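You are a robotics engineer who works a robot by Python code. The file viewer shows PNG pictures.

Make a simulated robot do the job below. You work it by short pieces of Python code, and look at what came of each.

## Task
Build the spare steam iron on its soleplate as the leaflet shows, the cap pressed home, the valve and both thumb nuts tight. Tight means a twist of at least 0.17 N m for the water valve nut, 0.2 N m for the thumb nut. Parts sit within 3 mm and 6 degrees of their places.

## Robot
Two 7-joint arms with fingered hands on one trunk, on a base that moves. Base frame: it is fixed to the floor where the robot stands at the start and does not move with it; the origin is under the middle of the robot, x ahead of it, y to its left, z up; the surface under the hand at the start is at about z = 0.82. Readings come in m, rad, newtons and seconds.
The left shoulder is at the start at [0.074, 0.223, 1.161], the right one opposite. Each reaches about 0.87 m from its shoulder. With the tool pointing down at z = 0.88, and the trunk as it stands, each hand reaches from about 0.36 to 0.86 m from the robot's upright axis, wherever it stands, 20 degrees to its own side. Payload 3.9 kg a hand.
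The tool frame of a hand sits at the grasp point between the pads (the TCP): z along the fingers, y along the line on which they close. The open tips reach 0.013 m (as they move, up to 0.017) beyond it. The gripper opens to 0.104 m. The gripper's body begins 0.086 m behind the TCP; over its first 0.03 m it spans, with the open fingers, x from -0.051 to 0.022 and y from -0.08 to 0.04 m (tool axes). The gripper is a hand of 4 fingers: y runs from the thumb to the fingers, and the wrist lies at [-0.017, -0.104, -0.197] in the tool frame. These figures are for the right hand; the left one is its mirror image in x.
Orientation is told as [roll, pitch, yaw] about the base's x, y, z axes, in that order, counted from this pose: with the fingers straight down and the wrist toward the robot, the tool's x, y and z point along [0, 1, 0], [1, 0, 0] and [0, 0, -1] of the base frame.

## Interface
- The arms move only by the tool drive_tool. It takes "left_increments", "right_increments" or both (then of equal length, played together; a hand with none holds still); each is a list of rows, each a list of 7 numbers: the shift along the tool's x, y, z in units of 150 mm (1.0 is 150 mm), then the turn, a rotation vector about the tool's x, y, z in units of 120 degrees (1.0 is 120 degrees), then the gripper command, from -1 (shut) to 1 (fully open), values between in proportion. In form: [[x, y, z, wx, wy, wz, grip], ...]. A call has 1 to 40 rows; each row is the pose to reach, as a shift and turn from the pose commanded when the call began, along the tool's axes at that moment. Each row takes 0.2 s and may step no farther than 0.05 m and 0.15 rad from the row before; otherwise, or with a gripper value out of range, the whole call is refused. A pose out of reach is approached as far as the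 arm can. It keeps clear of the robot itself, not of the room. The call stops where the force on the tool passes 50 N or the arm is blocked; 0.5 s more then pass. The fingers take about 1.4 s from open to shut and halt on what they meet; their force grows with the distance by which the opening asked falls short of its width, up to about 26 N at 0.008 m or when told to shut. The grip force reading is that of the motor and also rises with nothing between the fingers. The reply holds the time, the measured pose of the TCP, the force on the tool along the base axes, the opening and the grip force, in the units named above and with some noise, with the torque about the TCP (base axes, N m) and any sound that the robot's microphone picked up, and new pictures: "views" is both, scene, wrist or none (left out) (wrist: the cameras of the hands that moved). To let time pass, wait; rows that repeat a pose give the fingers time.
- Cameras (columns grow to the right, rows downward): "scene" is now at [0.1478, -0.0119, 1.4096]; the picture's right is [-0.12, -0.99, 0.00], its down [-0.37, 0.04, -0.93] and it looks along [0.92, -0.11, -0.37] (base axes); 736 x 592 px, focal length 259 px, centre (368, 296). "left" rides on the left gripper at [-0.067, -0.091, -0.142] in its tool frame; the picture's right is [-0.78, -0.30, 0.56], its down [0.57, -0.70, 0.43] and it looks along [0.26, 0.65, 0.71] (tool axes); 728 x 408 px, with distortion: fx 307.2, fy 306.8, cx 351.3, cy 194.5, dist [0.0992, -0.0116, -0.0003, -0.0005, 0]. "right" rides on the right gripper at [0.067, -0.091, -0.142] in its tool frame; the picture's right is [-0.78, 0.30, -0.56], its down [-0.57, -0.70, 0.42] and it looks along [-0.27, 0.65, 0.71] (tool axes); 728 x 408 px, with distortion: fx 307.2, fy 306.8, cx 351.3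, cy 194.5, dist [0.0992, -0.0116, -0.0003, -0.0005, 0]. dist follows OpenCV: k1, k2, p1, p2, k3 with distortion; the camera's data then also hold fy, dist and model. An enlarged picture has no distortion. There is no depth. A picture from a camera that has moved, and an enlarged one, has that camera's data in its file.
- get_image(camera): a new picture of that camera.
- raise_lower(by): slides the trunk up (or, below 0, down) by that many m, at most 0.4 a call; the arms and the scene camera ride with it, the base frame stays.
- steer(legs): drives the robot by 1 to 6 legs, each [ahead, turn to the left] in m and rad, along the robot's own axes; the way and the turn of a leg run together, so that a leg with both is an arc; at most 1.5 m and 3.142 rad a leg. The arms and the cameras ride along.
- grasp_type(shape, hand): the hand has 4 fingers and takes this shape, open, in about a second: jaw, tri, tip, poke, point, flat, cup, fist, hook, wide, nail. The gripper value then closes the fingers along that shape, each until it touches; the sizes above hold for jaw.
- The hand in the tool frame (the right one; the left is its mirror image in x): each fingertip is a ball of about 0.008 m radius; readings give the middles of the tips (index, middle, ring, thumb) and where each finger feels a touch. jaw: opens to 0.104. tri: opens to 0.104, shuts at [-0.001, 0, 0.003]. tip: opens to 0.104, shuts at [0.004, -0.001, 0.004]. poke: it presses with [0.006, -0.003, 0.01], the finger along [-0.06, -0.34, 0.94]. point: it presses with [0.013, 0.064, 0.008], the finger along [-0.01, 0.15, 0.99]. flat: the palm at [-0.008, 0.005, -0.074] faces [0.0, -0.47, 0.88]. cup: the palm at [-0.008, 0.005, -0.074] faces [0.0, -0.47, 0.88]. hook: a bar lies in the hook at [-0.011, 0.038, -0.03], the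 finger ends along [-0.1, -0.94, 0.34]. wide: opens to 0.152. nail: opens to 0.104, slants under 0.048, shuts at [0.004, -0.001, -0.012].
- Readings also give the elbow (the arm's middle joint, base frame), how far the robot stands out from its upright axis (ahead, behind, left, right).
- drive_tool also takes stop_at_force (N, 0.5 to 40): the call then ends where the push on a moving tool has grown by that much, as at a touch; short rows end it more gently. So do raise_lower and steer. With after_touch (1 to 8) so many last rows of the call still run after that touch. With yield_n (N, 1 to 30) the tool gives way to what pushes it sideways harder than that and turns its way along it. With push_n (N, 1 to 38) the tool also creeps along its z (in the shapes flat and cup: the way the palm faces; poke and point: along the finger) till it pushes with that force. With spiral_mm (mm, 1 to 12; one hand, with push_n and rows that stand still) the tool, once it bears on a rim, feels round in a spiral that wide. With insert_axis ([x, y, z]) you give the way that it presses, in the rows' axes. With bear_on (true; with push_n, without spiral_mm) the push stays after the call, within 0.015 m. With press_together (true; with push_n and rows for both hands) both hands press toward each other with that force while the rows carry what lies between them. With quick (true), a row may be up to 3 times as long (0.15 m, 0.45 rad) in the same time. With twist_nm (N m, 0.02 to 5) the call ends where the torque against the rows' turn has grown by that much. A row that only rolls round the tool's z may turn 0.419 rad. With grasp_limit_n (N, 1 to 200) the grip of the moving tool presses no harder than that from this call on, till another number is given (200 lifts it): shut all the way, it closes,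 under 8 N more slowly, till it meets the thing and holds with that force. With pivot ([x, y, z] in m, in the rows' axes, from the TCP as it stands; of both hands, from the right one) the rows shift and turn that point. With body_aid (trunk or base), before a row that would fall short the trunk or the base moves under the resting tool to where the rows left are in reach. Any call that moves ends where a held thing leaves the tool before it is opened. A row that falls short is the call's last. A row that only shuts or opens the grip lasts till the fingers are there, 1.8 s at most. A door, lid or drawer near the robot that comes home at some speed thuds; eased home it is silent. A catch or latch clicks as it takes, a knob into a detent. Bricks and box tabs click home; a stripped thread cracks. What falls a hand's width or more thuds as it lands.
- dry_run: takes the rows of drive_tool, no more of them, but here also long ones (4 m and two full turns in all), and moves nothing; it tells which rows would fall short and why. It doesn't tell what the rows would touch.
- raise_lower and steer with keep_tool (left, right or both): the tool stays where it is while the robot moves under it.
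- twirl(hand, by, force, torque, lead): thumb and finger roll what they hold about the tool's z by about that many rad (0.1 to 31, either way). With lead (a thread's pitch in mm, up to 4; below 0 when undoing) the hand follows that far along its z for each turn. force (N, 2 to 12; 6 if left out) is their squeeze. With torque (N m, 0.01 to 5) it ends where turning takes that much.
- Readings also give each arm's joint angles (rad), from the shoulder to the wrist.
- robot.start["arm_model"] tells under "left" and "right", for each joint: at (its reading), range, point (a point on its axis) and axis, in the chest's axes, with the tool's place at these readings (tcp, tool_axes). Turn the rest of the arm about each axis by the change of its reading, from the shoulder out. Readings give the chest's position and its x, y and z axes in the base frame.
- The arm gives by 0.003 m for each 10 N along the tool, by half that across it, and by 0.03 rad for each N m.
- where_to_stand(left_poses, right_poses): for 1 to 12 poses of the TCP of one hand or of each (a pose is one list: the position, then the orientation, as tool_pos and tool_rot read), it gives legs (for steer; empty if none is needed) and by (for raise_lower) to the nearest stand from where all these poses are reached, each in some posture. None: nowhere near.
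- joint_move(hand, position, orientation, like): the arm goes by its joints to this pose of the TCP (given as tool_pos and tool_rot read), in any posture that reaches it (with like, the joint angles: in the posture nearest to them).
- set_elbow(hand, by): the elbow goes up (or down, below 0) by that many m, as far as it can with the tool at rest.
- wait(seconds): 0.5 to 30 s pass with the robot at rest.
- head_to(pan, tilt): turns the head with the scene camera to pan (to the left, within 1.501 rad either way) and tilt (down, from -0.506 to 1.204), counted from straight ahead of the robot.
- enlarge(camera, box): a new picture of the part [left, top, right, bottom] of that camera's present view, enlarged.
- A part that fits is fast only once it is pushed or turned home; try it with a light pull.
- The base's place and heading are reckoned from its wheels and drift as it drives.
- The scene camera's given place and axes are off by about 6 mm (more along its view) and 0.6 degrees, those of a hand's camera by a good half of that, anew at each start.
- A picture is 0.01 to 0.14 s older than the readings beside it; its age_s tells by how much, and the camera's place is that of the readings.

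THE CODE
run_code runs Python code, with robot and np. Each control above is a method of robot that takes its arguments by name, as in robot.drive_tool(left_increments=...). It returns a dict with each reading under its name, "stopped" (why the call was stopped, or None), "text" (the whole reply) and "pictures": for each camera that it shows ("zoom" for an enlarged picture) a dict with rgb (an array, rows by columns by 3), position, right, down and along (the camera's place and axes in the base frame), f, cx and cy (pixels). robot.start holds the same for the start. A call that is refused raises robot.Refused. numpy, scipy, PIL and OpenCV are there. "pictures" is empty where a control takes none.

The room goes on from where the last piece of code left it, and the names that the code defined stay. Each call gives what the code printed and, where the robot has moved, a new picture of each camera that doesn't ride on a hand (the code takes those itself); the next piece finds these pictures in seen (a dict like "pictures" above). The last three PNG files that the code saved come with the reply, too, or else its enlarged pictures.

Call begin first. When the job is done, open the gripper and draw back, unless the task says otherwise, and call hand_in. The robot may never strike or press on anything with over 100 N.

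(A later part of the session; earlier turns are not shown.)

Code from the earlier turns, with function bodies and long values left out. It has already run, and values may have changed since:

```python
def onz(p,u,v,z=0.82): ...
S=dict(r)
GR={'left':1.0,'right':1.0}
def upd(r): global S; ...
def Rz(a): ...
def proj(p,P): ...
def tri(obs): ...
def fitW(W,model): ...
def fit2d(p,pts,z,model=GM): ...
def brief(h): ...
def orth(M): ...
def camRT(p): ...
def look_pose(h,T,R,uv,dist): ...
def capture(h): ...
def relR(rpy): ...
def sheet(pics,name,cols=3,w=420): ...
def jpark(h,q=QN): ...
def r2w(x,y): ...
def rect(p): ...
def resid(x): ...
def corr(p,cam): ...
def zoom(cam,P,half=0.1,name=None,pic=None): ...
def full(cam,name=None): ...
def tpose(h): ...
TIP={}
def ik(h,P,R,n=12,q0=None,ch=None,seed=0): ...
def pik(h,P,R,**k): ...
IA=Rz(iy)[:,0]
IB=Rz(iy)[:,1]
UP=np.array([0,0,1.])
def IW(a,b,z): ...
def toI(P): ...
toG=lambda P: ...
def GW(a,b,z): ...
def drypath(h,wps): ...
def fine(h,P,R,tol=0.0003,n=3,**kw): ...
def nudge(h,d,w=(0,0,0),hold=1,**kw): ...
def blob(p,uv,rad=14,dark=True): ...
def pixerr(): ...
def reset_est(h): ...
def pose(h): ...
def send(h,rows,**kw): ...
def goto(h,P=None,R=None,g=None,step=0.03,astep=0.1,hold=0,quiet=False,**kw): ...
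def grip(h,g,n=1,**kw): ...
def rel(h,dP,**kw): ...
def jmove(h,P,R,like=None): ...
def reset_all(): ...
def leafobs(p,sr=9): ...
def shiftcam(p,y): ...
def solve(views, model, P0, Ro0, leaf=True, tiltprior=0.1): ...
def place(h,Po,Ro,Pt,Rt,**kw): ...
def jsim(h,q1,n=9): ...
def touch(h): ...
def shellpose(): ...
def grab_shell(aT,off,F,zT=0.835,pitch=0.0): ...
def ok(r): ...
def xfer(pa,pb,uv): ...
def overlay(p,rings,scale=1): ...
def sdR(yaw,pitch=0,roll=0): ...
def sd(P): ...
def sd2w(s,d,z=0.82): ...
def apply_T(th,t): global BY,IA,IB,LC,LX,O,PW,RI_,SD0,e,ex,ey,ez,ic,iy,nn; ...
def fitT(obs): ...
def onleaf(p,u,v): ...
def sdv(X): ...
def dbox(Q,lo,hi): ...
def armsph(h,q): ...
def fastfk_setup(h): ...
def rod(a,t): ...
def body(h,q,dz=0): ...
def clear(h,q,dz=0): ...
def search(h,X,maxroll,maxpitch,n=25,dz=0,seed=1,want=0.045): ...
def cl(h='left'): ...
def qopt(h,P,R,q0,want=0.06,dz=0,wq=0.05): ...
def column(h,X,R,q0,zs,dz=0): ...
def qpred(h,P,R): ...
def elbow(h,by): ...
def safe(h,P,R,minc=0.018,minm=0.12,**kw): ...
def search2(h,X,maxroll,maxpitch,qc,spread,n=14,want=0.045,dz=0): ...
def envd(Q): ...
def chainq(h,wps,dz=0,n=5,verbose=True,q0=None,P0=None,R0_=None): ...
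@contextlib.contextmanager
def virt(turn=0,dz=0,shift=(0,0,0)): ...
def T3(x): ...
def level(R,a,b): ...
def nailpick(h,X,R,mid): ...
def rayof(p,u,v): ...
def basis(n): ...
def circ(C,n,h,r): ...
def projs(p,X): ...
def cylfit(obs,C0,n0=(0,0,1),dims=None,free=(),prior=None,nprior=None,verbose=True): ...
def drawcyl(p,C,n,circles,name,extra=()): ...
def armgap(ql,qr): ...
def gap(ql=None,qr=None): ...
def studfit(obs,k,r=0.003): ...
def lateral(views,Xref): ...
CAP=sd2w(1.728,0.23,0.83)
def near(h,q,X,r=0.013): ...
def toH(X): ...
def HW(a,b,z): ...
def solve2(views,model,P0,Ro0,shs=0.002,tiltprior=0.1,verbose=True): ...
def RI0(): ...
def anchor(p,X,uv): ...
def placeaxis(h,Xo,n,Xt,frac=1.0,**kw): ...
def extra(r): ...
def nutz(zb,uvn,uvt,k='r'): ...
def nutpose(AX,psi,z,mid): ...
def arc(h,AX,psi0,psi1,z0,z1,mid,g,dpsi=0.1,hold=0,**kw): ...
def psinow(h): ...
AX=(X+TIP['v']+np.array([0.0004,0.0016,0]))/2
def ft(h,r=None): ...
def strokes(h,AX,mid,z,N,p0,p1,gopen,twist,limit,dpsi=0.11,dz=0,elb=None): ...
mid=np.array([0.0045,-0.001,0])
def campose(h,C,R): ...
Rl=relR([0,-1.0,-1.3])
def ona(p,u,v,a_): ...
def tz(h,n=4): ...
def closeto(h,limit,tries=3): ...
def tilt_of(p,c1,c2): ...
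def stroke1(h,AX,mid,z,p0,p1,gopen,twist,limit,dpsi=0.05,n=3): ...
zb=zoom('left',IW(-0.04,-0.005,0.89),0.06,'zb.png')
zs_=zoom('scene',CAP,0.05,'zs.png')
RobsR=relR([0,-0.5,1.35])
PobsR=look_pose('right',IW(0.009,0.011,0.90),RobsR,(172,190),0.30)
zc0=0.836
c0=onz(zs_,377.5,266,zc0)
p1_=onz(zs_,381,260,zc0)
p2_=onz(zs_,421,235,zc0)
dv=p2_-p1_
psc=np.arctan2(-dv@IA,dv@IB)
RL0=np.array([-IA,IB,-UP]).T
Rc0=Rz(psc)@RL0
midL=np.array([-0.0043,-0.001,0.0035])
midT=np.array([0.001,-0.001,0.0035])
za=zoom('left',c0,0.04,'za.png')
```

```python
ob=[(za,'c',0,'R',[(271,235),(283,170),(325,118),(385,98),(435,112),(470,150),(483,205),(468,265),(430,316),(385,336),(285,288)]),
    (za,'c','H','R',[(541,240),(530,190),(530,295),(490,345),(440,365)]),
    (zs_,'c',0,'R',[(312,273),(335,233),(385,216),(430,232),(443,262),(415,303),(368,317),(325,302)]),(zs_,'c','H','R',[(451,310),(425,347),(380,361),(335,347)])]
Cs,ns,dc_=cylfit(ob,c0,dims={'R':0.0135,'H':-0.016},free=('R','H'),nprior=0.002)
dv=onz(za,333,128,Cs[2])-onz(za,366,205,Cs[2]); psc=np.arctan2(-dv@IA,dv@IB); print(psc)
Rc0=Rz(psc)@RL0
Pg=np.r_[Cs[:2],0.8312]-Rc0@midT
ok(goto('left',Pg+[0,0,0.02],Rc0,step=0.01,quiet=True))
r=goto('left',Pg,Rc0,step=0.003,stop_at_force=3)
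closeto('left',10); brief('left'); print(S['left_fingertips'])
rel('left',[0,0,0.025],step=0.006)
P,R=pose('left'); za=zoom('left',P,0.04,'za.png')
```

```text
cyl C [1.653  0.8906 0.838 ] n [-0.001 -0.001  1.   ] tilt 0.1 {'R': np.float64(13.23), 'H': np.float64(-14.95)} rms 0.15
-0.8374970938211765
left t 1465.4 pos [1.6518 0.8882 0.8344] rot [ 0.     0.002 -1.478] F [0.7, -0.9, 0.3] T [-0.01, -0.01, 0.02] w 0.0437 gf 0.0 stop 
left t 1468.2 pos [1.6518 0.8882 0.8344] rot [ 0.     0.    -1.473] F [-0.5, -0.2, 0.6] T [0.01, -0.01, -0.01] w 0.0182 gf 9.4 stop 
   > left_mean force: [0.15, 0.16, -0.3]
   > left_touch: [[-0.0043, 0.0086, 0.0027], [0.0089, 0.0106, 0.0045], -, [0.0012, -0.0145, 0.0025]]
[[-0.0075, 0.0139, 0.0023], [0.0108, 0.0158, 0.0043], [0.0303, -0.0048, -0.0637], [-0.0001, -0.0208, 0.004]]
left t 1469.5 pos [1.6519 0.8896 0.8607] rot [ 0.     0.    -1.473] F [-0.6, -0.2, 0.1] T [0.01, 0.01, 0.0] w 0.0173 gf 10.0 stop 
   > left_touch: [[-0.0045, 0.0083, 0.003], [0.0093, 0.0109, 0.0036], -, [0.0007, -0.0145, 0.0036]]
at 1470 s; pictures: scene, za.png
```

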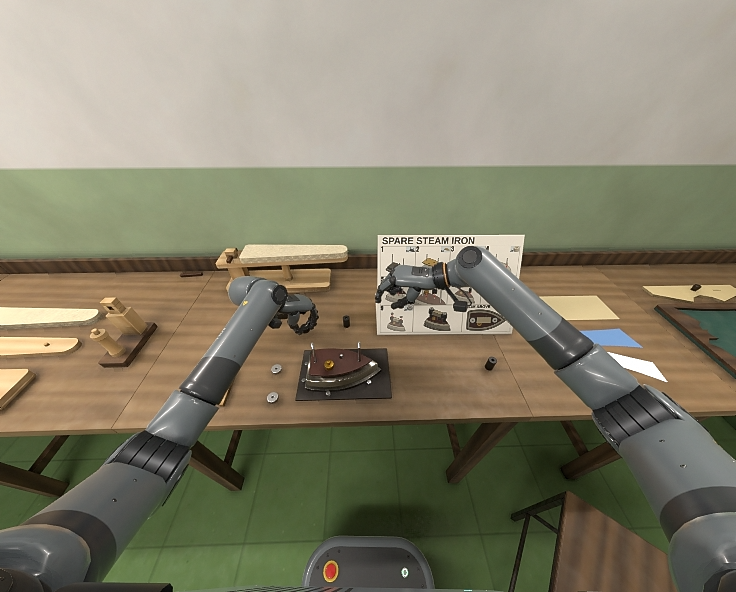

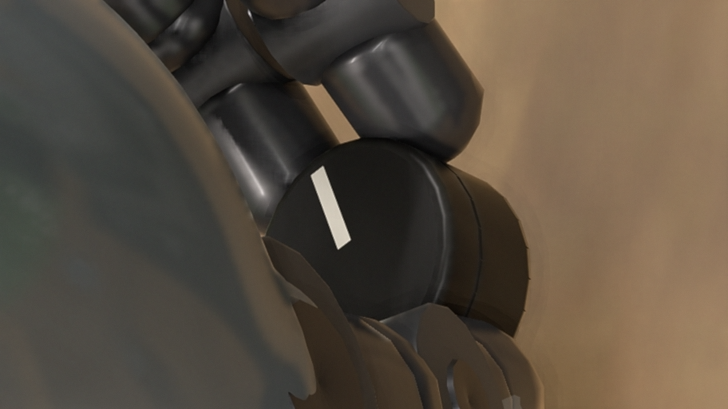

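```python
offC=np.array([0.0015,-0.002,0])
Pt=TIP['t']-RL0@offC; Pt[2]=0.915
ok(safe('left',np.r_[P[:2],1.0],Rc0,step=0.025)); 
ok(safe('left',np.r_[Pt[:2],1.0],RL0,step=0.025)); print(gap())
ok(goto('left',Pt,RL0,step=0.008,stop_at_force=3))
T_=TIP['t']+[0,0,0.012]
za=zoom('left',T_,0.045,'za.png'); zb=zoom('right',T_,0.045,'zb.png')
```

```text
q [ 0.59  0.5  -0.16  1.66  0.88 -1.51 -0.32] elbow [ 1.875 -0.144  1.05 ] tcp [1.733 0.232 1.   ] [(0.124, 'iron', 'thumb'), (0.165, 'post2', 'index'), (0.177, 'leaf', 'index')]
   q [ 0.37  0.23 -0.58  2.1  -0.03 -1.78  0.74] elbow [ 1.803 -0.204  0.985] tcp [1.612 0.116 1.   ] [(0.065, 'iron', 'thumb'), (0.172, 'leaf', 'index'), (0.182, 'post2', 'index')]
(np.float64(0.068), 'index', 'index')
left t 1477.8 pos [1.4846 0.8692 0.9144] rot [-0.005  0.    -0.642] F [-0.8, -0.8, 0.1] T [-0.01, 0.0, 0.03] w 0.017 gf 9.7 stop 
   > left_touch: [[-0.0046, 0.008, 0.0037], [0.0094, 0.0104, 0.0032], -, [0.0008, -0.0143, 0.0031]]
at 1478 s; pictures: scene, za.png, zb.png
```

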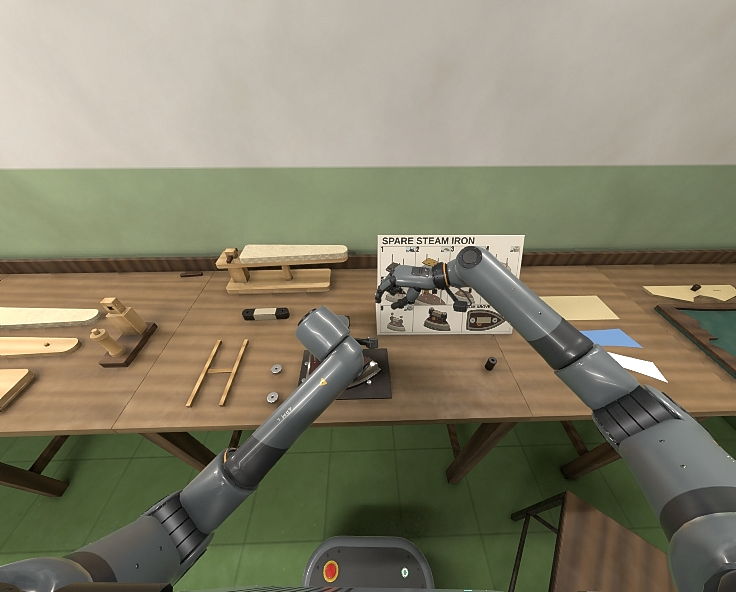

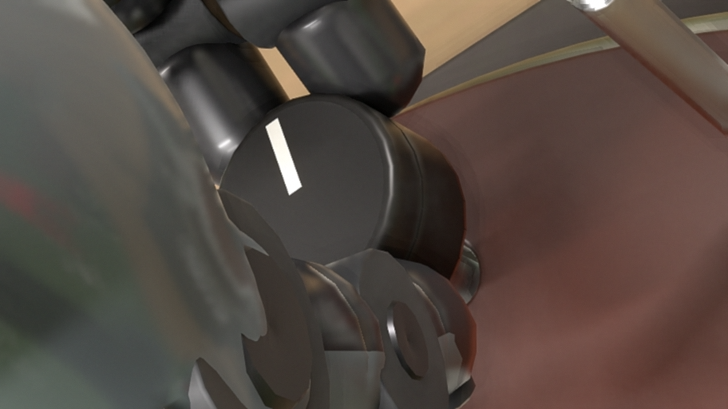

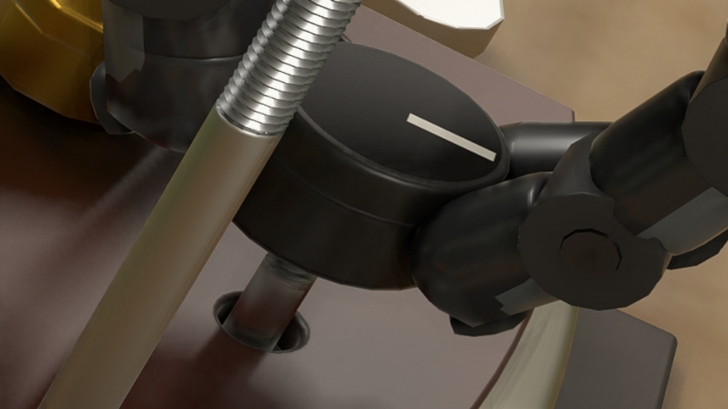

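```python
rel('left',[0,0,0.014],quiet=True)
T_=TIP['t']+[0,0,0.018]
za=zoom('left',T_,0.05,'za.png'); zb=zoom('right',T_,0.05,'zb.png'); print(proj(za,TIP['t']),proj(zb,TIP['t']))
```

```text
[431.44308743 250.29365098] [277.74889193 293.09872166]
at 1478 s; pictures: scene, za.png, zb.png
```

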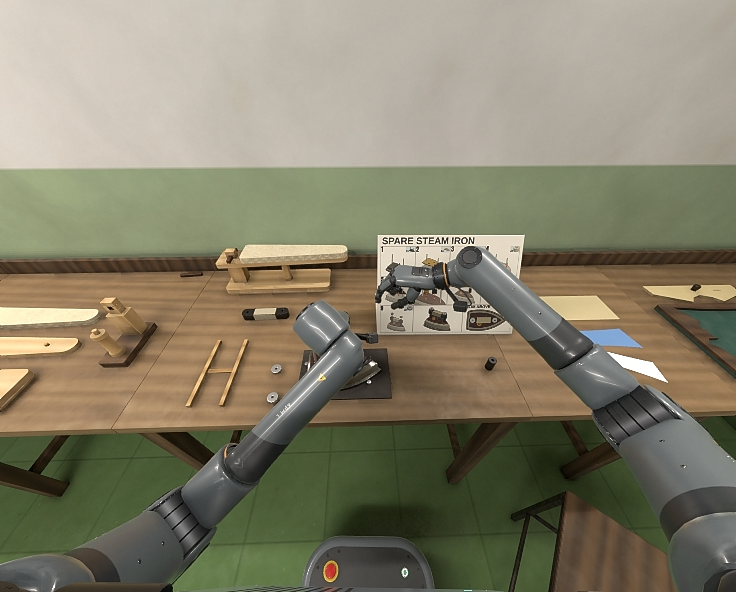

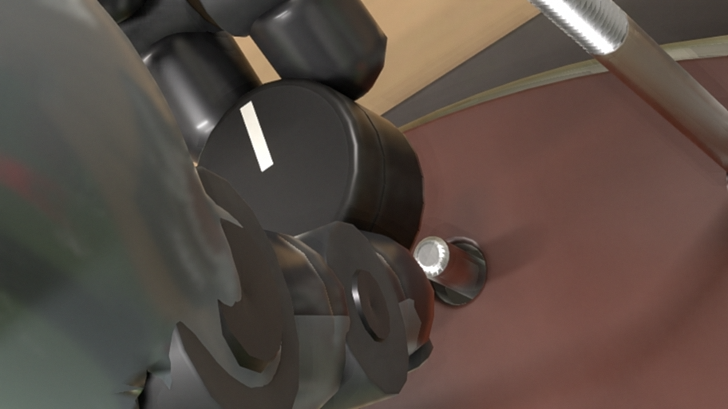

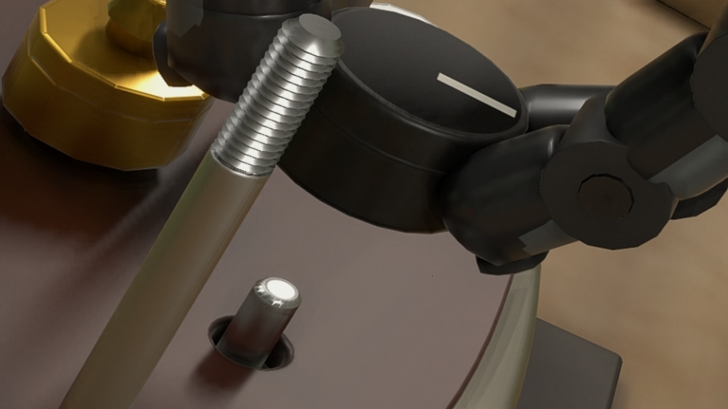

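```python
A1=anchor(za,TIP['t'],(429,254)); B1=anchor(zb,TIP['t'],(280,289))
P,R=pose('left')
ob=[(A1,'c',0,'R',[(198,164),(215,125),(240,97),(280,80),(320,87),(346,115),(358,155),(353,195),(337,224)]),
    (A1,'c','H','R',[(423,200),(418,163),(405,135),(417,235)]),
    (B1,'c',0,'R',[(335,12),(370,7),(420,21),(470,46),(510,78),(527,108),(520,131),(490,141),(440,133),(390,108),(345,72)]),
    (B1,'c','H','R',[(280,167),(320,200),(370,223),(410,232),(445,231)])]
Cs,ns,dm_=cylfit(ob,P,dims={'R':0.0132,'H':-0.015},free=('R','H'))
X1,r1_=tri([(A1,267,168),(B1,439,77)]); X2,r2_=tri([(A1,246,105),(B1,515,114)]); dv=X2-X1; print('pointer deg',np.degrees(np.arctan2(-dv@IA,dv@IB)),r1_,r2_, (X1-Cs).round(4))
for pp_,u1,u2 in ((A1,(267,168),(246,105)),(B1,(439,77),(515,114))):
    dv=onz(pp_,*u2,Cs[2])-onz(pp_,*u1,Cs[2]); print(np.degrees(np.arctan2(-dv@IA,dv@IB)))
E=Cs+ns*(-0.017)-TIP['t']; print('bottom - tip (a,b,z)',(np.array([E@IA,E@IB,E[2]])*1e3).round(2),'tilt',np.degrees([ns@IA,ns@IB]))
drawcyl(B1,Cs,ns,[(0,dm_['R']),(dm_['H'],dm_['R'])],'o.png',[TIP['t'],TIP['f']]);drawcyl(A1,Cs,ns,[(0,dm_['R']),(dm_['H'],dm_['R'])],'o2.png',[TIP['t']])
```

```text
cam shift [-0.1 -0.6 -0.1]
  cam shift [-0.2 -0.3 -0.5]
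cyl C [1.4876 0.871  0.9306] n [0.028 0.029 0.999] tilt 2.3 {'R': np.float64(13.04), 'H': np.float64(-16.09)} rms 0.12
pointer deg -0.19887384618786097 [0.0, 0.0] [0.0, 0.0] [ 0.0012 -0.0005  0.    ]
0.36581895782973556
1.3121406995301717
bottom - tip (a,b,z) [-0.49  1.37 22.25] tilt [-2.29393569  0.319919  ]
at 1478 s; pictures: o.png, o2.png
```

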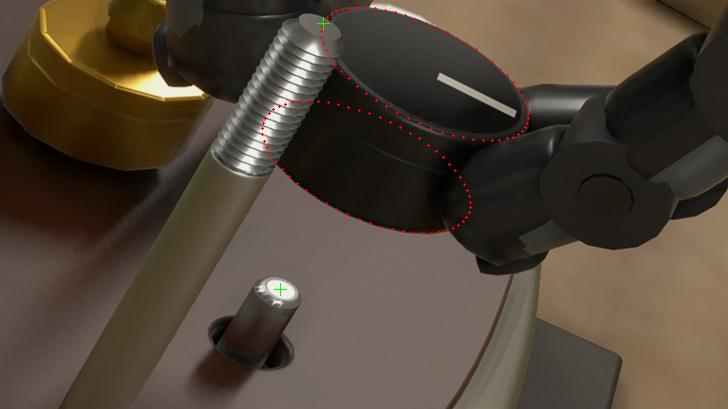

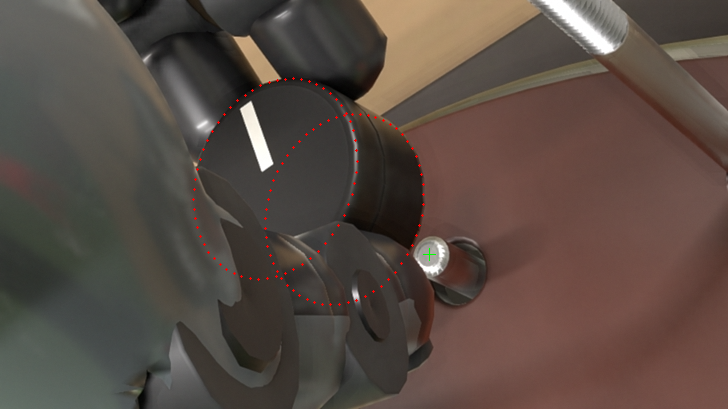

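```python
Bo=Cs+ns*(-0.016)
placeaxis('left',Bo,ns,TIP['t']+[0,0,0.004],frac=0.9,step=0.004,stop_at_force=3)
T_=TIP['t']+[0,0,0.024]
za=zoom('left',T_+0.012*IA,0.065,'za.png'); zb=zoom('right',T_,0.055,'zb.png')
```

```text
left t 1479.8 pos [1.4836 0.8678 0.9106] rot [ 0.033 -0.01  -0.642] F [0.0, -0.1, -0.3] T [0.0, -0.01, -0.01] w 0.017 gf 10.4 stop 
   > left_touch: [[-0.0048, 0.0091, 0.0039], [0.0085, 0.0115, 0.004], -, [0.0024, -0.0146, 0.0025]]
at 1480 s; pictures: scene, za.png, zb.png
```

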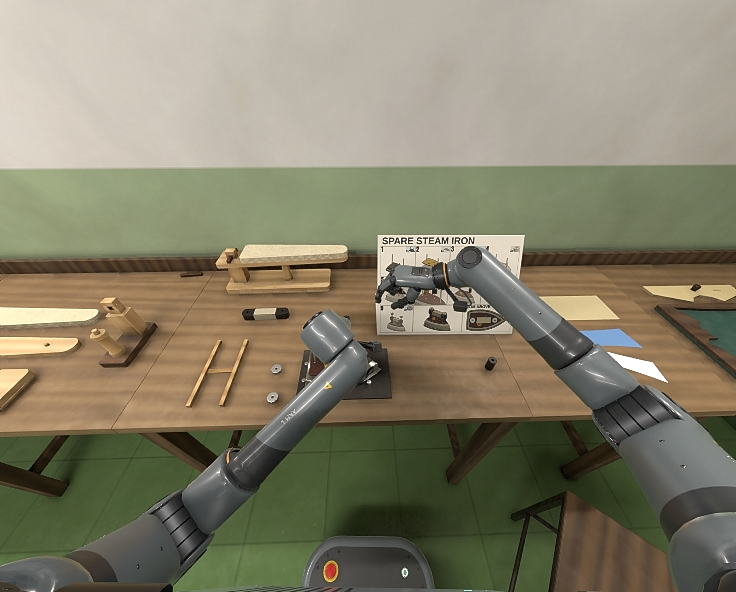

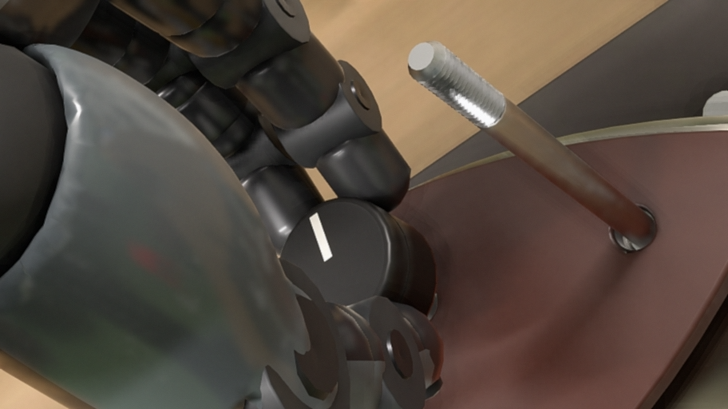

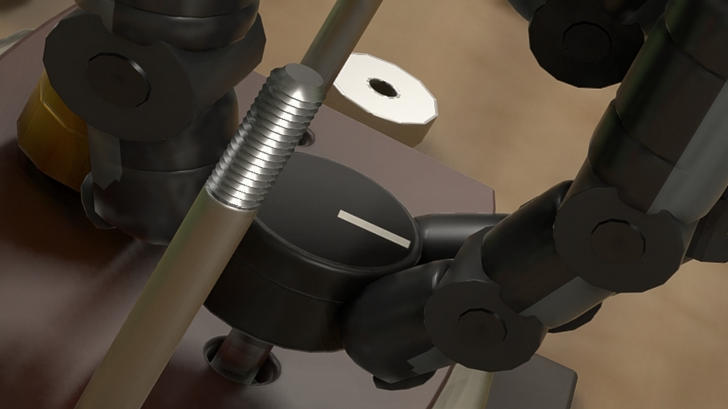

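```python
offp=X1-Cs
A1=anchor(za,TIP['f'],(421,55)); B1=anchor(zb,TIP['f'],(303,75))
Y1,r1_=tri([(A1,328,259),(B1,340,214)]); E=Y1-offp-TIP['t']; print('top centre - tip (a,b,z)',(np.array([E@IA,E@IB,E[2]])*1e3).round(2),r1_)
def lat1(p,sides,X,Xref):
    o=np.array(p['position']); hdir=Xref[:2]-o[:2]; dist=np.linalg.norm(hdir); hdir/=dist; m=np.array([-hdir[1],hdir[0]])
    ls=[(rayof(p,*q)[1][:2]@m)/(rayof(p,*q)[1][:2]@hdir)*dist for q in sides]; print(np.round(ls,4),'diff mm',((X-o)[:2]@m-np.mean(ls))*1e3,'dir(a,b)',m@IA[:2],m@IB[:2])
lat1(B1,[(232,329),(217,351),(273,345),(255,378)],Y1-offp,TIP['t'])
```

```text
cam shift [ 0.6 -0.9  0.7]
  cam shift [ 0.  -0.1 -0.1]
top centre - tip (a,b,z) [-0.56 -0.   20.67] [0.0001, 0.0001]
[ 0.0027  0.0029 -0.003  -0.0033] diff mm 0.1998484469297782 dir(a,b) -0.03838680110521048 -0.9992629551328864
at 1480 s; pictures: none, as the robot has not moved
```

```python
rel('left',0.0004*IA+np.array([0,0,-0.0015]),quiet=True)
r=rel('left',[0,0,-0.015],step=0.001,stop_at_force=3); extra(r)
r=robot.wait(seconds=0.7); upd(r); brief('left')
zb=zoom('right',TIP['t']+[0,0,0.01],0.05,'zb.png')
```

```text
left t 1484.2 pos [1.4831 0.8683 0.8953] rot [ 0.035 -0.01  -0.637] F [0.4, -0.5, 2.2] T [-0.04, -0.03, 0.01] w 0.0171 gf 10.0 stop stopped in row 16 (left hand): the force on the tool changed by as much as was asked; the 
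   > left_touch: [[-0.0049, 0.0084, 0.0034], [0.0088, 0.0113, 0.0042], -, [0.001, -0.0142, 0.0036]]
   > heard: snap
heard: snap
stopped in row 16 (left hand): the force on the tool changed by as much as was asked; the commanded pose now lies on the row's line, as far along as the tool got
left t 1484.9 pos [1.483  0.8684 0.8951] rot [ 0.035 -0.01  -0.637] F [2.1, -0.8, 2.1] T [-0.01, 0.01, -0.02] w 0.0172 gf 10.0 stop 
   > left_mean force: [1.93, -0.87, 2.61]
   > left_touch: [[-0.0046, 0.009, 0.0047], [0.0092, 0.0116, 0.0045], -, [0.0009, -0.0149, 0.0039]]
at 1485 s; pictures: scene, zb.png
```

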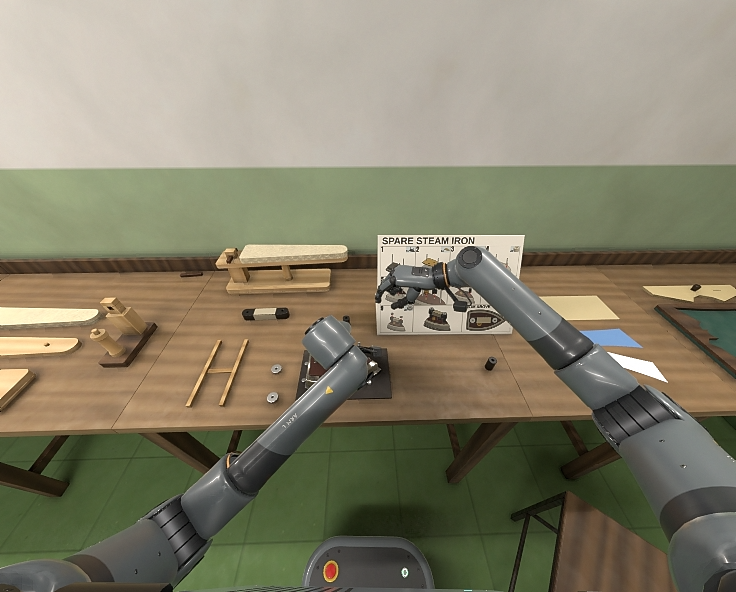

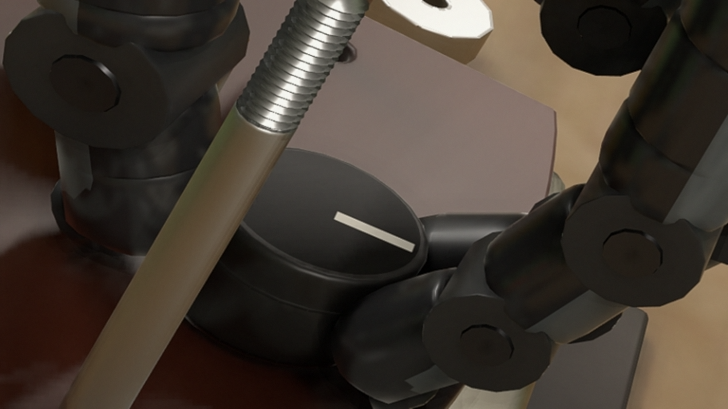

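```python
r=grip('left',-1,8,push_n=6); reset_est('left'); extra(r)
r=rel('left',[0,0,0.004],step=0.001,stop_at_force=8); extra(r)
r=robot.wait(seconds=0.7); upd(r); brief('left')
zb=zoom('right',TIP['t']+[0,0,0.01],0.05,'zb.png')
```

```text
left t 1486.7 pos [1.4837 0.8683 0.8944] rot [ 0.033 -0.008 -0.638] F [1.7, -1.8, 6.1] T [-0.01, 0.0, 0.01] w 0.0174 gf 11.1 stop 
   > left_mean force: [2.17, -1.44, 4.78]
   > left_touch: [[-0.0043, 0.0092, 0.0037], [0.0095, 0.0113, 0.0033], -, [0.0002, -0.0146, 0.0012]]

left t 1487.9 pos [1.4841 0.868  0.8944] rot [ 0.034 -0.004 -0.638] F [2.0, -2.7, 1.3] T [0.01, -0.01, 0.03] w 0.0174 gf 9.7 stop 
   > left_touch: [[-0.0051, 0.0094, 0.0036], [0.009, 0.0117, 0.0035], -, [0.0016, -0.0139, 0.0025]]

left t 1488.6 pos [1.484  0.8681 0.8944] rot [ 0.034 -0.004 -0.638] F [2.3, -1.8, 1.7] T [-0.03, 0.01, 0.0] w 0.0172 gf 10.0 stop 
   > left_mean force: [2.02, -2.24, 1.41]
   > left_touch: [[-0.0051, 0.0089, 0.0034], [0.0099, 0.0113, 0.0038], -, [0.0017, -0.0141, 0.0031]]
at 1489 s; pictures: scene, zb.png
```

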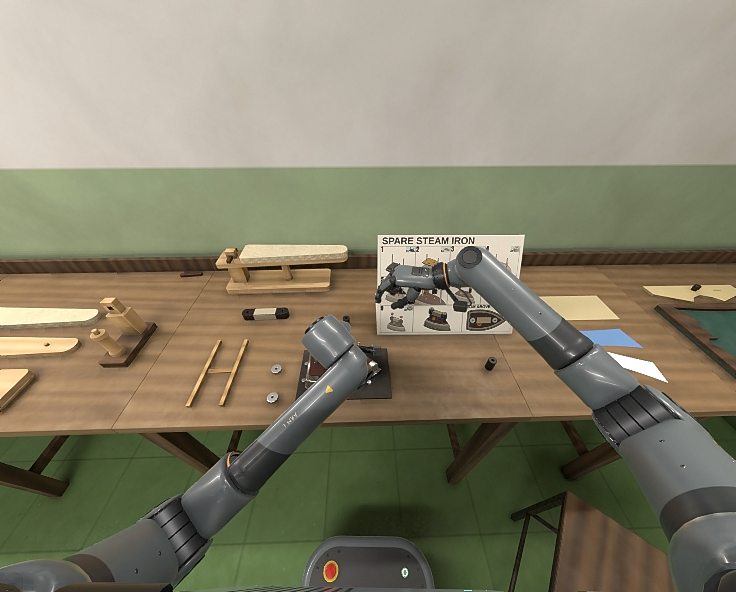

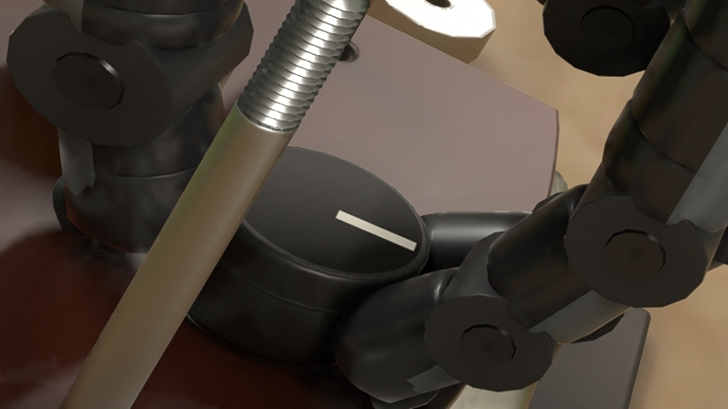

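```python
r=send('left',[[0,0,-0.002/0.15,0,0,0,-1]]*3); brief('left'); extra(r)
zb=zoom('right',TIP['t']+[0,0,0.01],0.05,'zb0.png')
grip('left',-0.28,2)
ok(rel('left',[0,0,0.11],step=0.012,stop_at_force=4,quiet=True))
zb=zoom('right',IW(0,0,0.89),0.09,'zb.png')
```

```text
left t 1489.3 pos [1.484  0.8681 0.8949] rot [ 0.035 -0.001 -0.639] F [2.4, -1.6, -1.4] T [-0.01, 0.02, -0.04] w 0.0171 gf 10.2 stop 
   > left_mean force: [2.26, -1.81, -1.52]
   > left_touch: [[-0.0053, 0.0088, 0.0043], [0.0094, 0.0116, 0.004], -, [0.001, -0.0135, 0.003]]

left t 1490.8 pos [1.4831 0.8694 0.8976] rot [ 0.033 -0.002 -0.638] F [0.1, -0.1, 0.2] T [-0.01, -0.02, 0.02] w 0.0379 gf 0.1 stop 
   > left_mean force: [0.86, -0.65, -0.21]
at 1496 s; pictures: scene, zb0.png, zb.png
```

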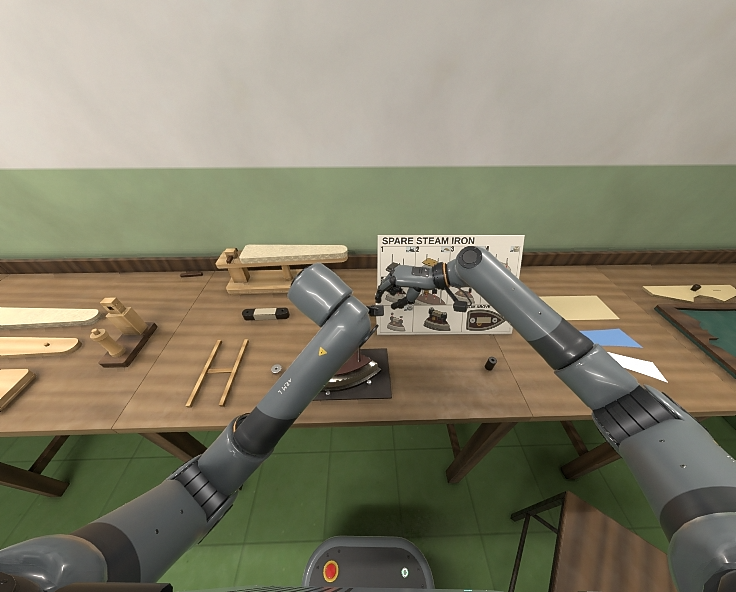

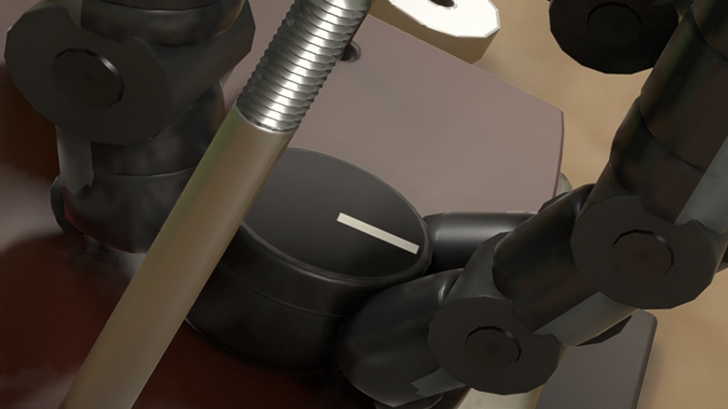

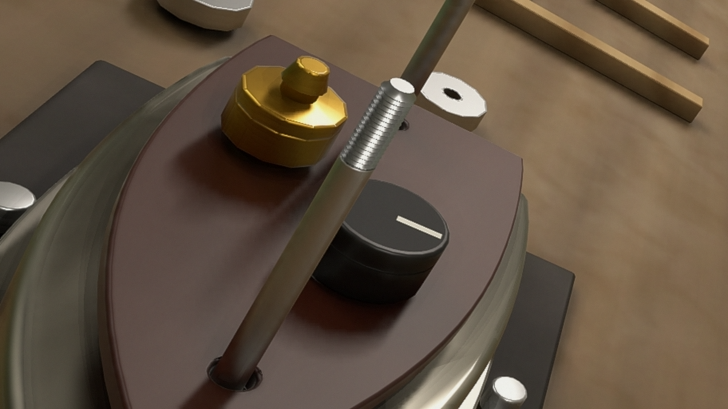

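```python
ok(safe('left',sd2w(1.80,0.15,1.02),sdR(-0.7,-0.4),step=0.03,astep=0.1))
ok(safe('left',sd2w(1.82,0.16,0.99),Rl,step=0.025,astep=0.08)); Pl=campose('left',IW(-0.30,-0.025,0.912),Rl); ok(safe('left',Pl,Rl,step=0.015,stop_at_force=5))
zb=zoom('left',IW(-0.03,0,0.888),0.065,'zb0.png')
ok(safe('right',sd2w(1.50,0.13,1.04),sdR(0.6,-0.2),step=0.03,astep=0.1))
Pn,Rn_=nutpose(AX,0.05,1.0,mid); ok(safe('right',Pn,Rn_,step=0.025))
Pn[2]=0.8985; r=goto('right',Pn,Rn_,step=0.006,stop_at_force=3)
zb=zoom('left',IW(-0.03,0,0.888),0.065,'zb.png'); za=zoom('right',TIP['v']+[0,0,0.005],0.05,'za.png')
```

```text
q [ 0.08  0.58  0.16  2.11  1.12 -1.21 -0.4 ] elbow [ 1.925 -0.286  1.007] tcp [1.799 0.15  1.02 ] [(0.13, 'iron', 'index'), (0.22, 'table', 'thumb'), (0.249, 'post2', 'index')]
   q [ 0.36  0.49  0.41  1.25  1.97 -1.68 -1.34] elbow [ 1.899 -0.207  1.025] tcp [1.82 0.16 0.99] [(0.144, 'iron', 'index'), (0.154, 'table', 'drum'), (0.267, 'post2', 'index')]
   q [ 0.43  0.4   0.34  1.03  1.88 -1.66 -1.56] elbow [ 1.875 -0.185  1.016] tcp [1.776 0.175 0.912] [(0.076, 'table', 'thumb'), (0.088, 'iron', 'index'), (0.184, 'post2', 'index')]
   q [ 0.6   0.82 -0.71  2.23  0.62 -1.19  0.63] elbow [ 1.136 -0.165  1.092] tcp [1.5  0.13 1.04] [(0.113, 'iron', 'index'), (0.179, 'leaf', 'index'), (0.216, 'gus1', 'palm')]
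   q [ 0.84  0.26 -1.05  1.92  0.26 -1.76  1.26] elbow [ 1.298 -0.104  1.066] tcp [1.639 0.083 0.999] [(0.053, 'iron', 'index'), (0.202, 'post2', 'index'), (0.212, 'table', 'index')]
right t 1513.7 pos [1.4761 0.9078 0.8983] rot [ 0.001 -0.001 -0.587] F [-0.1, -0.2, 0.3] T [0.0, 0.0, -0.04] w 0.0299 gf 0.1 stop
at 1514 s; pictures: scene, zb0.png, zb.png, za.png
```

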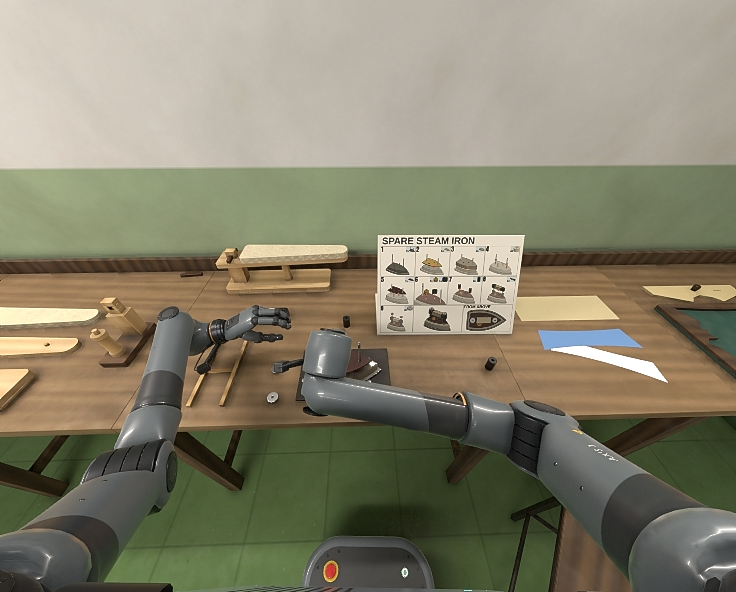

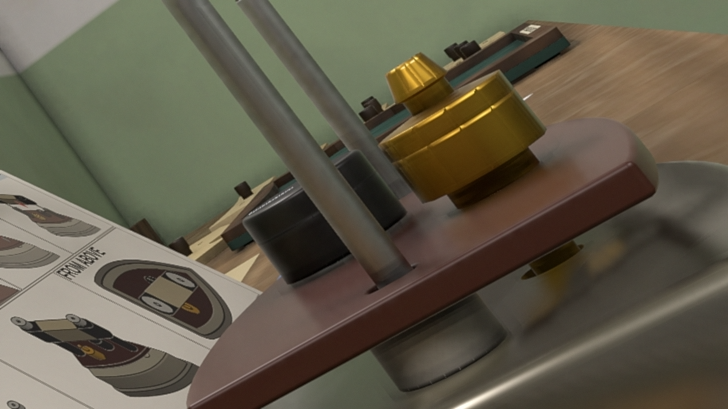

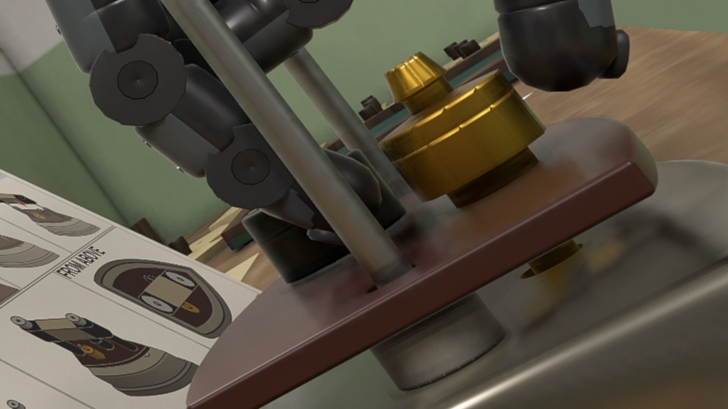

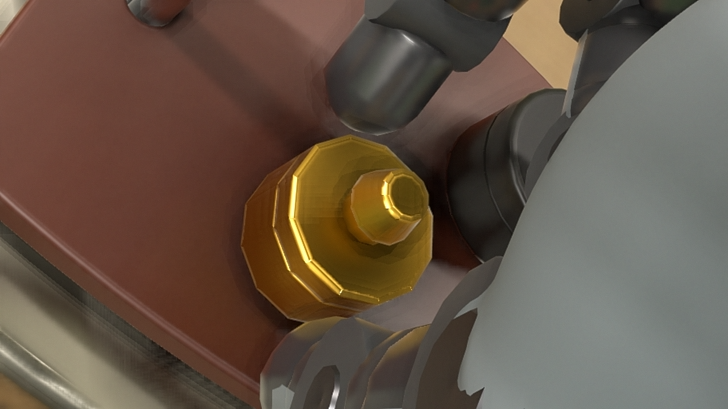

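```python
def stroke2(h,AX,mid,z,p0,p1,gopen,twist,limit,dpsi=0.06,n=2):
    send(h,[[0,0,0,0,0,0,gopen]]); GR[h]=gopen; t_open=S.get(h+'_touch')
    r=arc(h,AX,psinow(h),p0,pose(h)[0][2],z,mid,gopen,dpsi=0.14,hold=1)
    r=closeto(h,limit); s0=ft(h,r)
    r=arc(h,AX,p0,p1,z,z,mid,-1,dpsi=dpsi,hold=0,twist_nm=twist); st=r['stopped']; s1=ft(h,r); tt=r.get(h+'_touch'); Tz=r[h+'_torque'][2]
    hd_=[l for l in r['text'].split('\n') if 'heard' in l]
    T1,F1=tz(h,n); print(s0,'|',s1,st or '','T',T1.round(3),'F',F1.round(1),hd_,'\n    touch',tt)
    return st,(Tz+n*T1[2])/(n+1),hd_
for i in range(4):
    st,Tz,hd_=stroke2('right',AX,mid,0.897,0.10,-0.48,-0.47,0.3,22)
    if st or Tz>0.12 or hd_: break
zb=zoom('left',IW(-0.03,0,0.888),0.065,'zb.png')
```

```text
psi 0.10 z 0.8967 Ftool [ 1.5 -1.6 -0. ] Tz -0.03 w 0.0167 gf 21.5 | psi -0.48 z 0.8968 Ftool [-1.8 -1.4  0.7] Tz 0.08 w 0.0161 gf 21.9  T [0.06  0.045 0.015] F [-2.2 -0.3  0. ] [] 
    touch [[0.0072, 0.0088, 0.0019], None, None, [0.0009, -0.0129, 0.0022]]
psi 0.10 z 0.8963 Ftool [ 0.8 -0.8 -0.3] Tz -0.01 w 0.0177 gf 20.2 | psi -0.48 z 0.8972 Ftool [ 5.8  0.  -0.1] Tz 0.03 w 0.0157 gf 22.3  T [ 0.005 -0.005  0.02 ] F [ 5.6  1.2 -0.1] [] 
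    touch [[0.0062, 0.0093, 0.0039], None, None, [0.001, -0.0114, 0.0018]]
psi 0.10 z 0.8949 Ftool [ 1.1 -0.1  0. ] Tz 0.02 w 0.0167 gf 21.8 | psi -0.48 z 0.8962 Ftool [2.7 0.2 0.9] Tz 0.03 w 0.0156 gf 21.9  T [0.025 0.02  0.035] F [ 3.5  0.6 -0.1] [] 
    touch [[0.0072, 0.0097, 0.0028], None, None, [-0.0003, -0.0122, 0.0021]]
psi 0.10 z 0.8964 Ftool [ 1.1 -0.9 -0.3] Tz 0.03 w 0.0148 gf 21.5 | psi -0.48 z 0.8970 Ftool [ 3.1 -0.2  0.7] Tz 0.08 w 0.0146 gf 22.1  T [ 0.015 -0.005  0.075] F [ 2.3  0.6 -0. ] [] 
    touch [[0.0068, 0.0111, 0.0027], None, None, [0.0007, -0.011, 0.0025]]
at 1547 s; pictures: scene, zb.png
```

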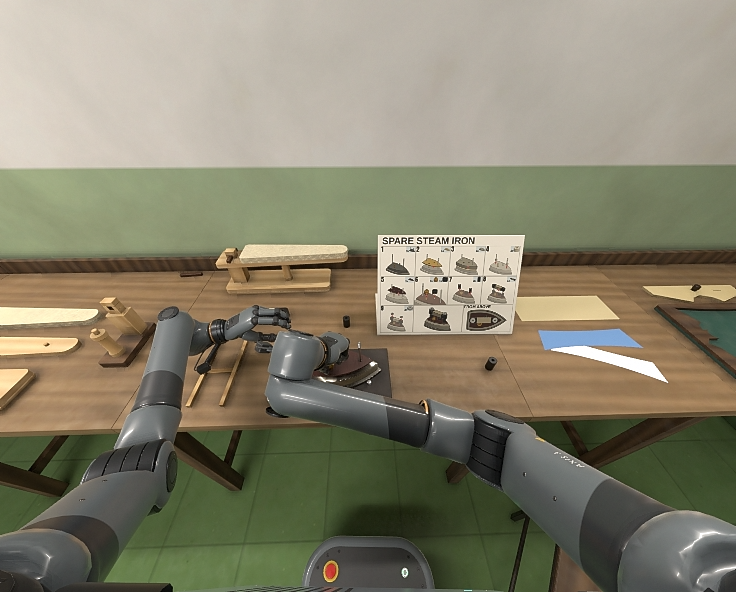

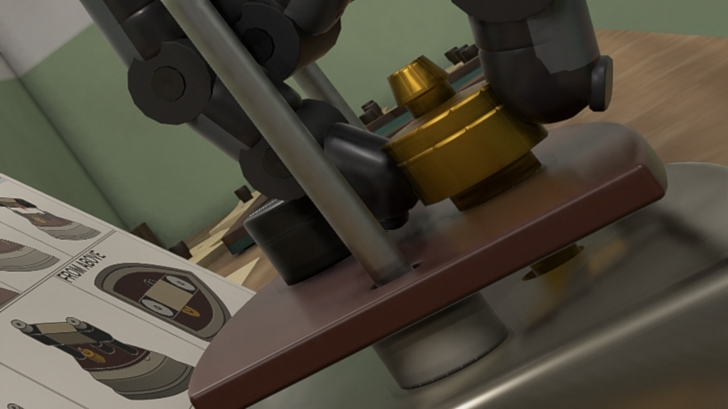

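```python
print(tilt_of(zb,(190,398),(643,164)))
for i in range(4):
    st,Tz,hd_=stroke2('right',AX,mid,0.897,0.10,-0.5,-0.47,0.33,24)
    if st or Tz>0.19 or hd_: break
zb=zoom('left',IW(-0.03,0,0.888),0.065,'zb.png')
```

```text
2.0
psi 0.10 z 0.8969 Ftool [ 1.3 -0.2 -0.1] Tz -0.04 w 0.0169 gf 24.0 | psi -0.50 z 0.8961 Ftool [ 1.7 -1.8 -0.9] Tz 0.07 w 0.0165 gf 24.0  T [0.035 0.045 0.09 ] F [-0.8  0.8 -0.1] [] 
    touch [[0.0072, 0.0102, 0.0012], None, None, [-0.0007, -0.0119, 0.0021]]
psi 0.10 z 0.8971 Ftool [ 0.4 -1.2  0. ] Tz -0.02 w 0.0160 gf 24.5 | psi -0.50 z 0.8952 Ftool [ 2.9 -2.7 -0.8] Tz 0.13 w 0.0155 gf 23.7  T [0.035 0.035 0.125] F [1.3 3.4 0. ] [] 
    touch [[0.0058, 0.011, 0.0021], None, None, [-0.0005, -0.0111, 0.0017]]
psi 0.10 z 0.8970 Ftool [ 1.1 -0.7 -0. ] Tz -0.02 w 0.0148 gf 24.2 | psi -0.50 z 0.8973 Ftool [2.7 0.  0.6] Tz 0.05 w 0.0148 gf 24.0  T [-0.015 -0.045  0.04 ] F [3.3 0.7 0.7] [] 
    touch [[0.0061, 0.0098, 0.0031], None, None, [0.0004, -0.0109, 0.0017]]
psi 0.10 z 0.8974 Ftool [ 1.1 -0.3 -0.1] Tz 0.01 w 0.0157 gf 22.1 | psi -0.50 z 0.8955 Ftool [ 1.7  0.8 -0.3] Tz 0.09 w 0.0142 gf 15.5  T [0.035 0.04  0.025] F [-0.4 -1.1  0. ] [] 
    touch [[0.0067, 0.0106, 0.0042], None, None, [0.0009, -0.0117, 0.0017]]
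at 1580 s; pictures: scene, zb.png
```

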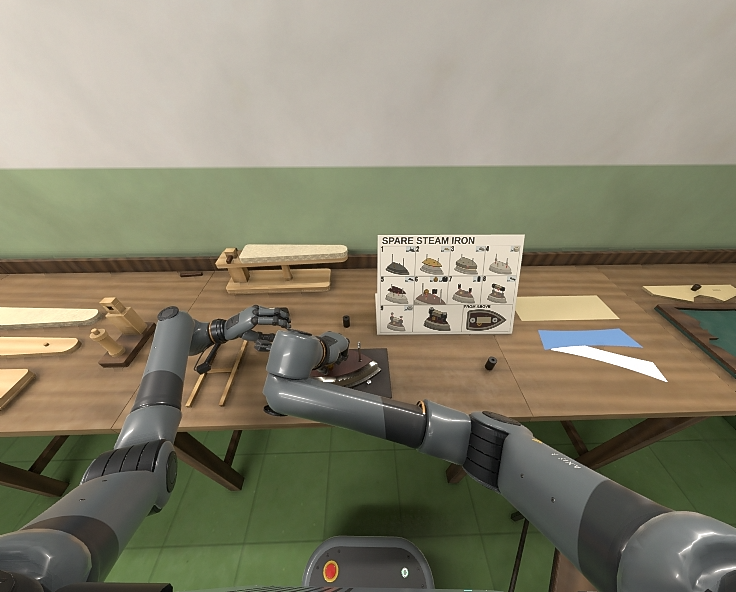

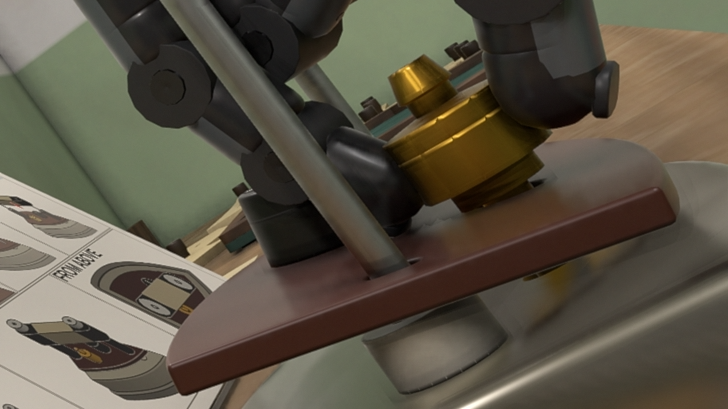

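```python
print(tilt_of(zb,(168,367),(661,188)))
r=arc('right',AX,-0.5,0.10,0.897,0.897,mid,-1,dpsi=0.08,hold=0,twist_nm=0.5); print(ft('right',r),r['stopped'])
r=strokes('right',AX,mid,0.8975,4,-0.42,0.12,-0.47,0.3,12,dpsi=0.09)
zb=zoom('left',IW(-0.03,0,0.888),0.065,'zb.png')
```

```text
10.0
psi 0.10 z 0.8968 Ftool [ 2.3 -1.  -0.5] Tz -0.04 w 0.0149 gf 21.5 None
0 psi -0.42 z 0.8972 Ftool [ 0.4  0.4 -0.1] Tz -0.04 w 0.0150 gf 12.1 | psi 0.12 z 0.8968 Ftool [-0.  -0.2 -0.2] Tz -0.01 w 0.0150 gf 11.2  []
1 psi -0.42 z 0.8976 Ftool [ 0.5  0.7 -0.1] Tz 0.00 w 0.0163 gf 11.9 | psi 0.12 z 0.8977 Ftool [0.  0.3 0.4] Tz -0.03 w 0.0176 gf 12.0  []
2 psi -0.42 z 0.8961 Ftool [0.4 0.2 0.1] Tz -0.01 w 0.0134 gf 5.2 | psi 0.12 z 0.8970 Ftool [-0.9  0.4 -0.4] Tz -0.06 w 0.0160 gf 5.2  []
3 psi -0.42 z 0.8970 Ftool [ 0.1 -0.8  0.1] Tz 0.00 w 0.0213 gf 5.7 | psi 0.12 z 0.8976 Ftool [ 1.5 -3.  -0. ] Tz -0.03 w 0.0189 gf 12.1  []
at 1608 s; pictures: scene, zb.png
```

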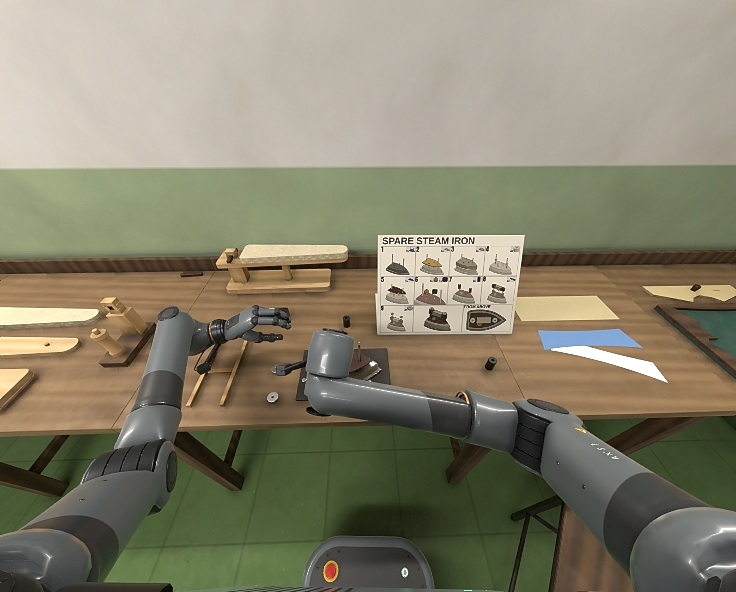

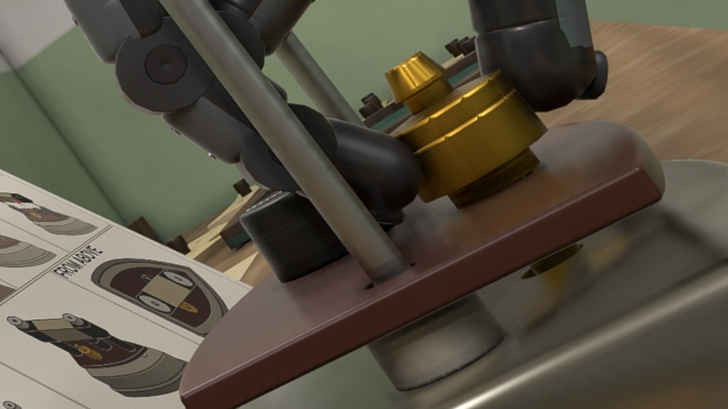

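```python
print(tilt_of(zb,(181,397),(641,166)))
r=strokes('right',AX,mid,0.8975,1,-0.42,0.12,-0.47,0.3,12,dpsi=0.09)
grip('right',-0.45,2,quiet=True)
r=arc('right',AX,psinow('right'),0.0,0.898,0.905,mid,-0.45,stop_at_force=4)
ok(rel('right',[0,0,0.10],step=0.012,stop_at_force=4,quiet=True))
zb=zoom('left',IW(-0.03,0,0.888),0.065,'zb.png')
ok(safe('right',sd2w(1.47,0.12,1.05),relR([0,-0.3,0.8]),step=0.03,astep=0.1))
ok(safe('right',PobsR,RobsR,step=0.03,astep=0.1))
zc=zoom('right',TIP['t']+[0,0,0.015],0.06,'zc.png')
```

```text
2.7
0 psi -0.42 z 0.8970 Ftool [ 0.2 -0.6  0. ] Tz -0.01 w 0.0208 gf 6.6 | psi 0.12 z 0.8966 Ftool [ 1.1 -2.7  0.1] Tz -0.03 w 0.0188 gf 11.9  []
right t 1616.3 pos [1.4781 0.9096 0.8976] rot [ 0.     0.001 -0.523] F [-1.2, -0.2, 0.6] T [-0.01, 0.0, 0.01] w 0.0285 gf 0.0 stop 
   > right_mean force: [-0.53, 0.5, 0.16]
   q [ 0.48  1.   -0.59  2.3   0.86 -0.93  0.36] elbow [ 1.096 -0.211  1.111] tcp [1.471 0.119 1.05 ] [(0.127, 'iron', 'index'), (0.203, 'leaf', 'index'), (0.228, 'gus1', 'palm')]
   q [ 0.71  0.73 -0.58  1.57  1.82 -0.95 -0.92] elbow [ 1.159 -0.134  1.101] tcp [1.498 0.209 0.993] [(0.097, 'leaf', 'palm'), (0.109, 'iron', 'index'), (0.133, 'gus1', 'palm')]
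at 1626 s; pictures: scene, zb.png, zc.png
```

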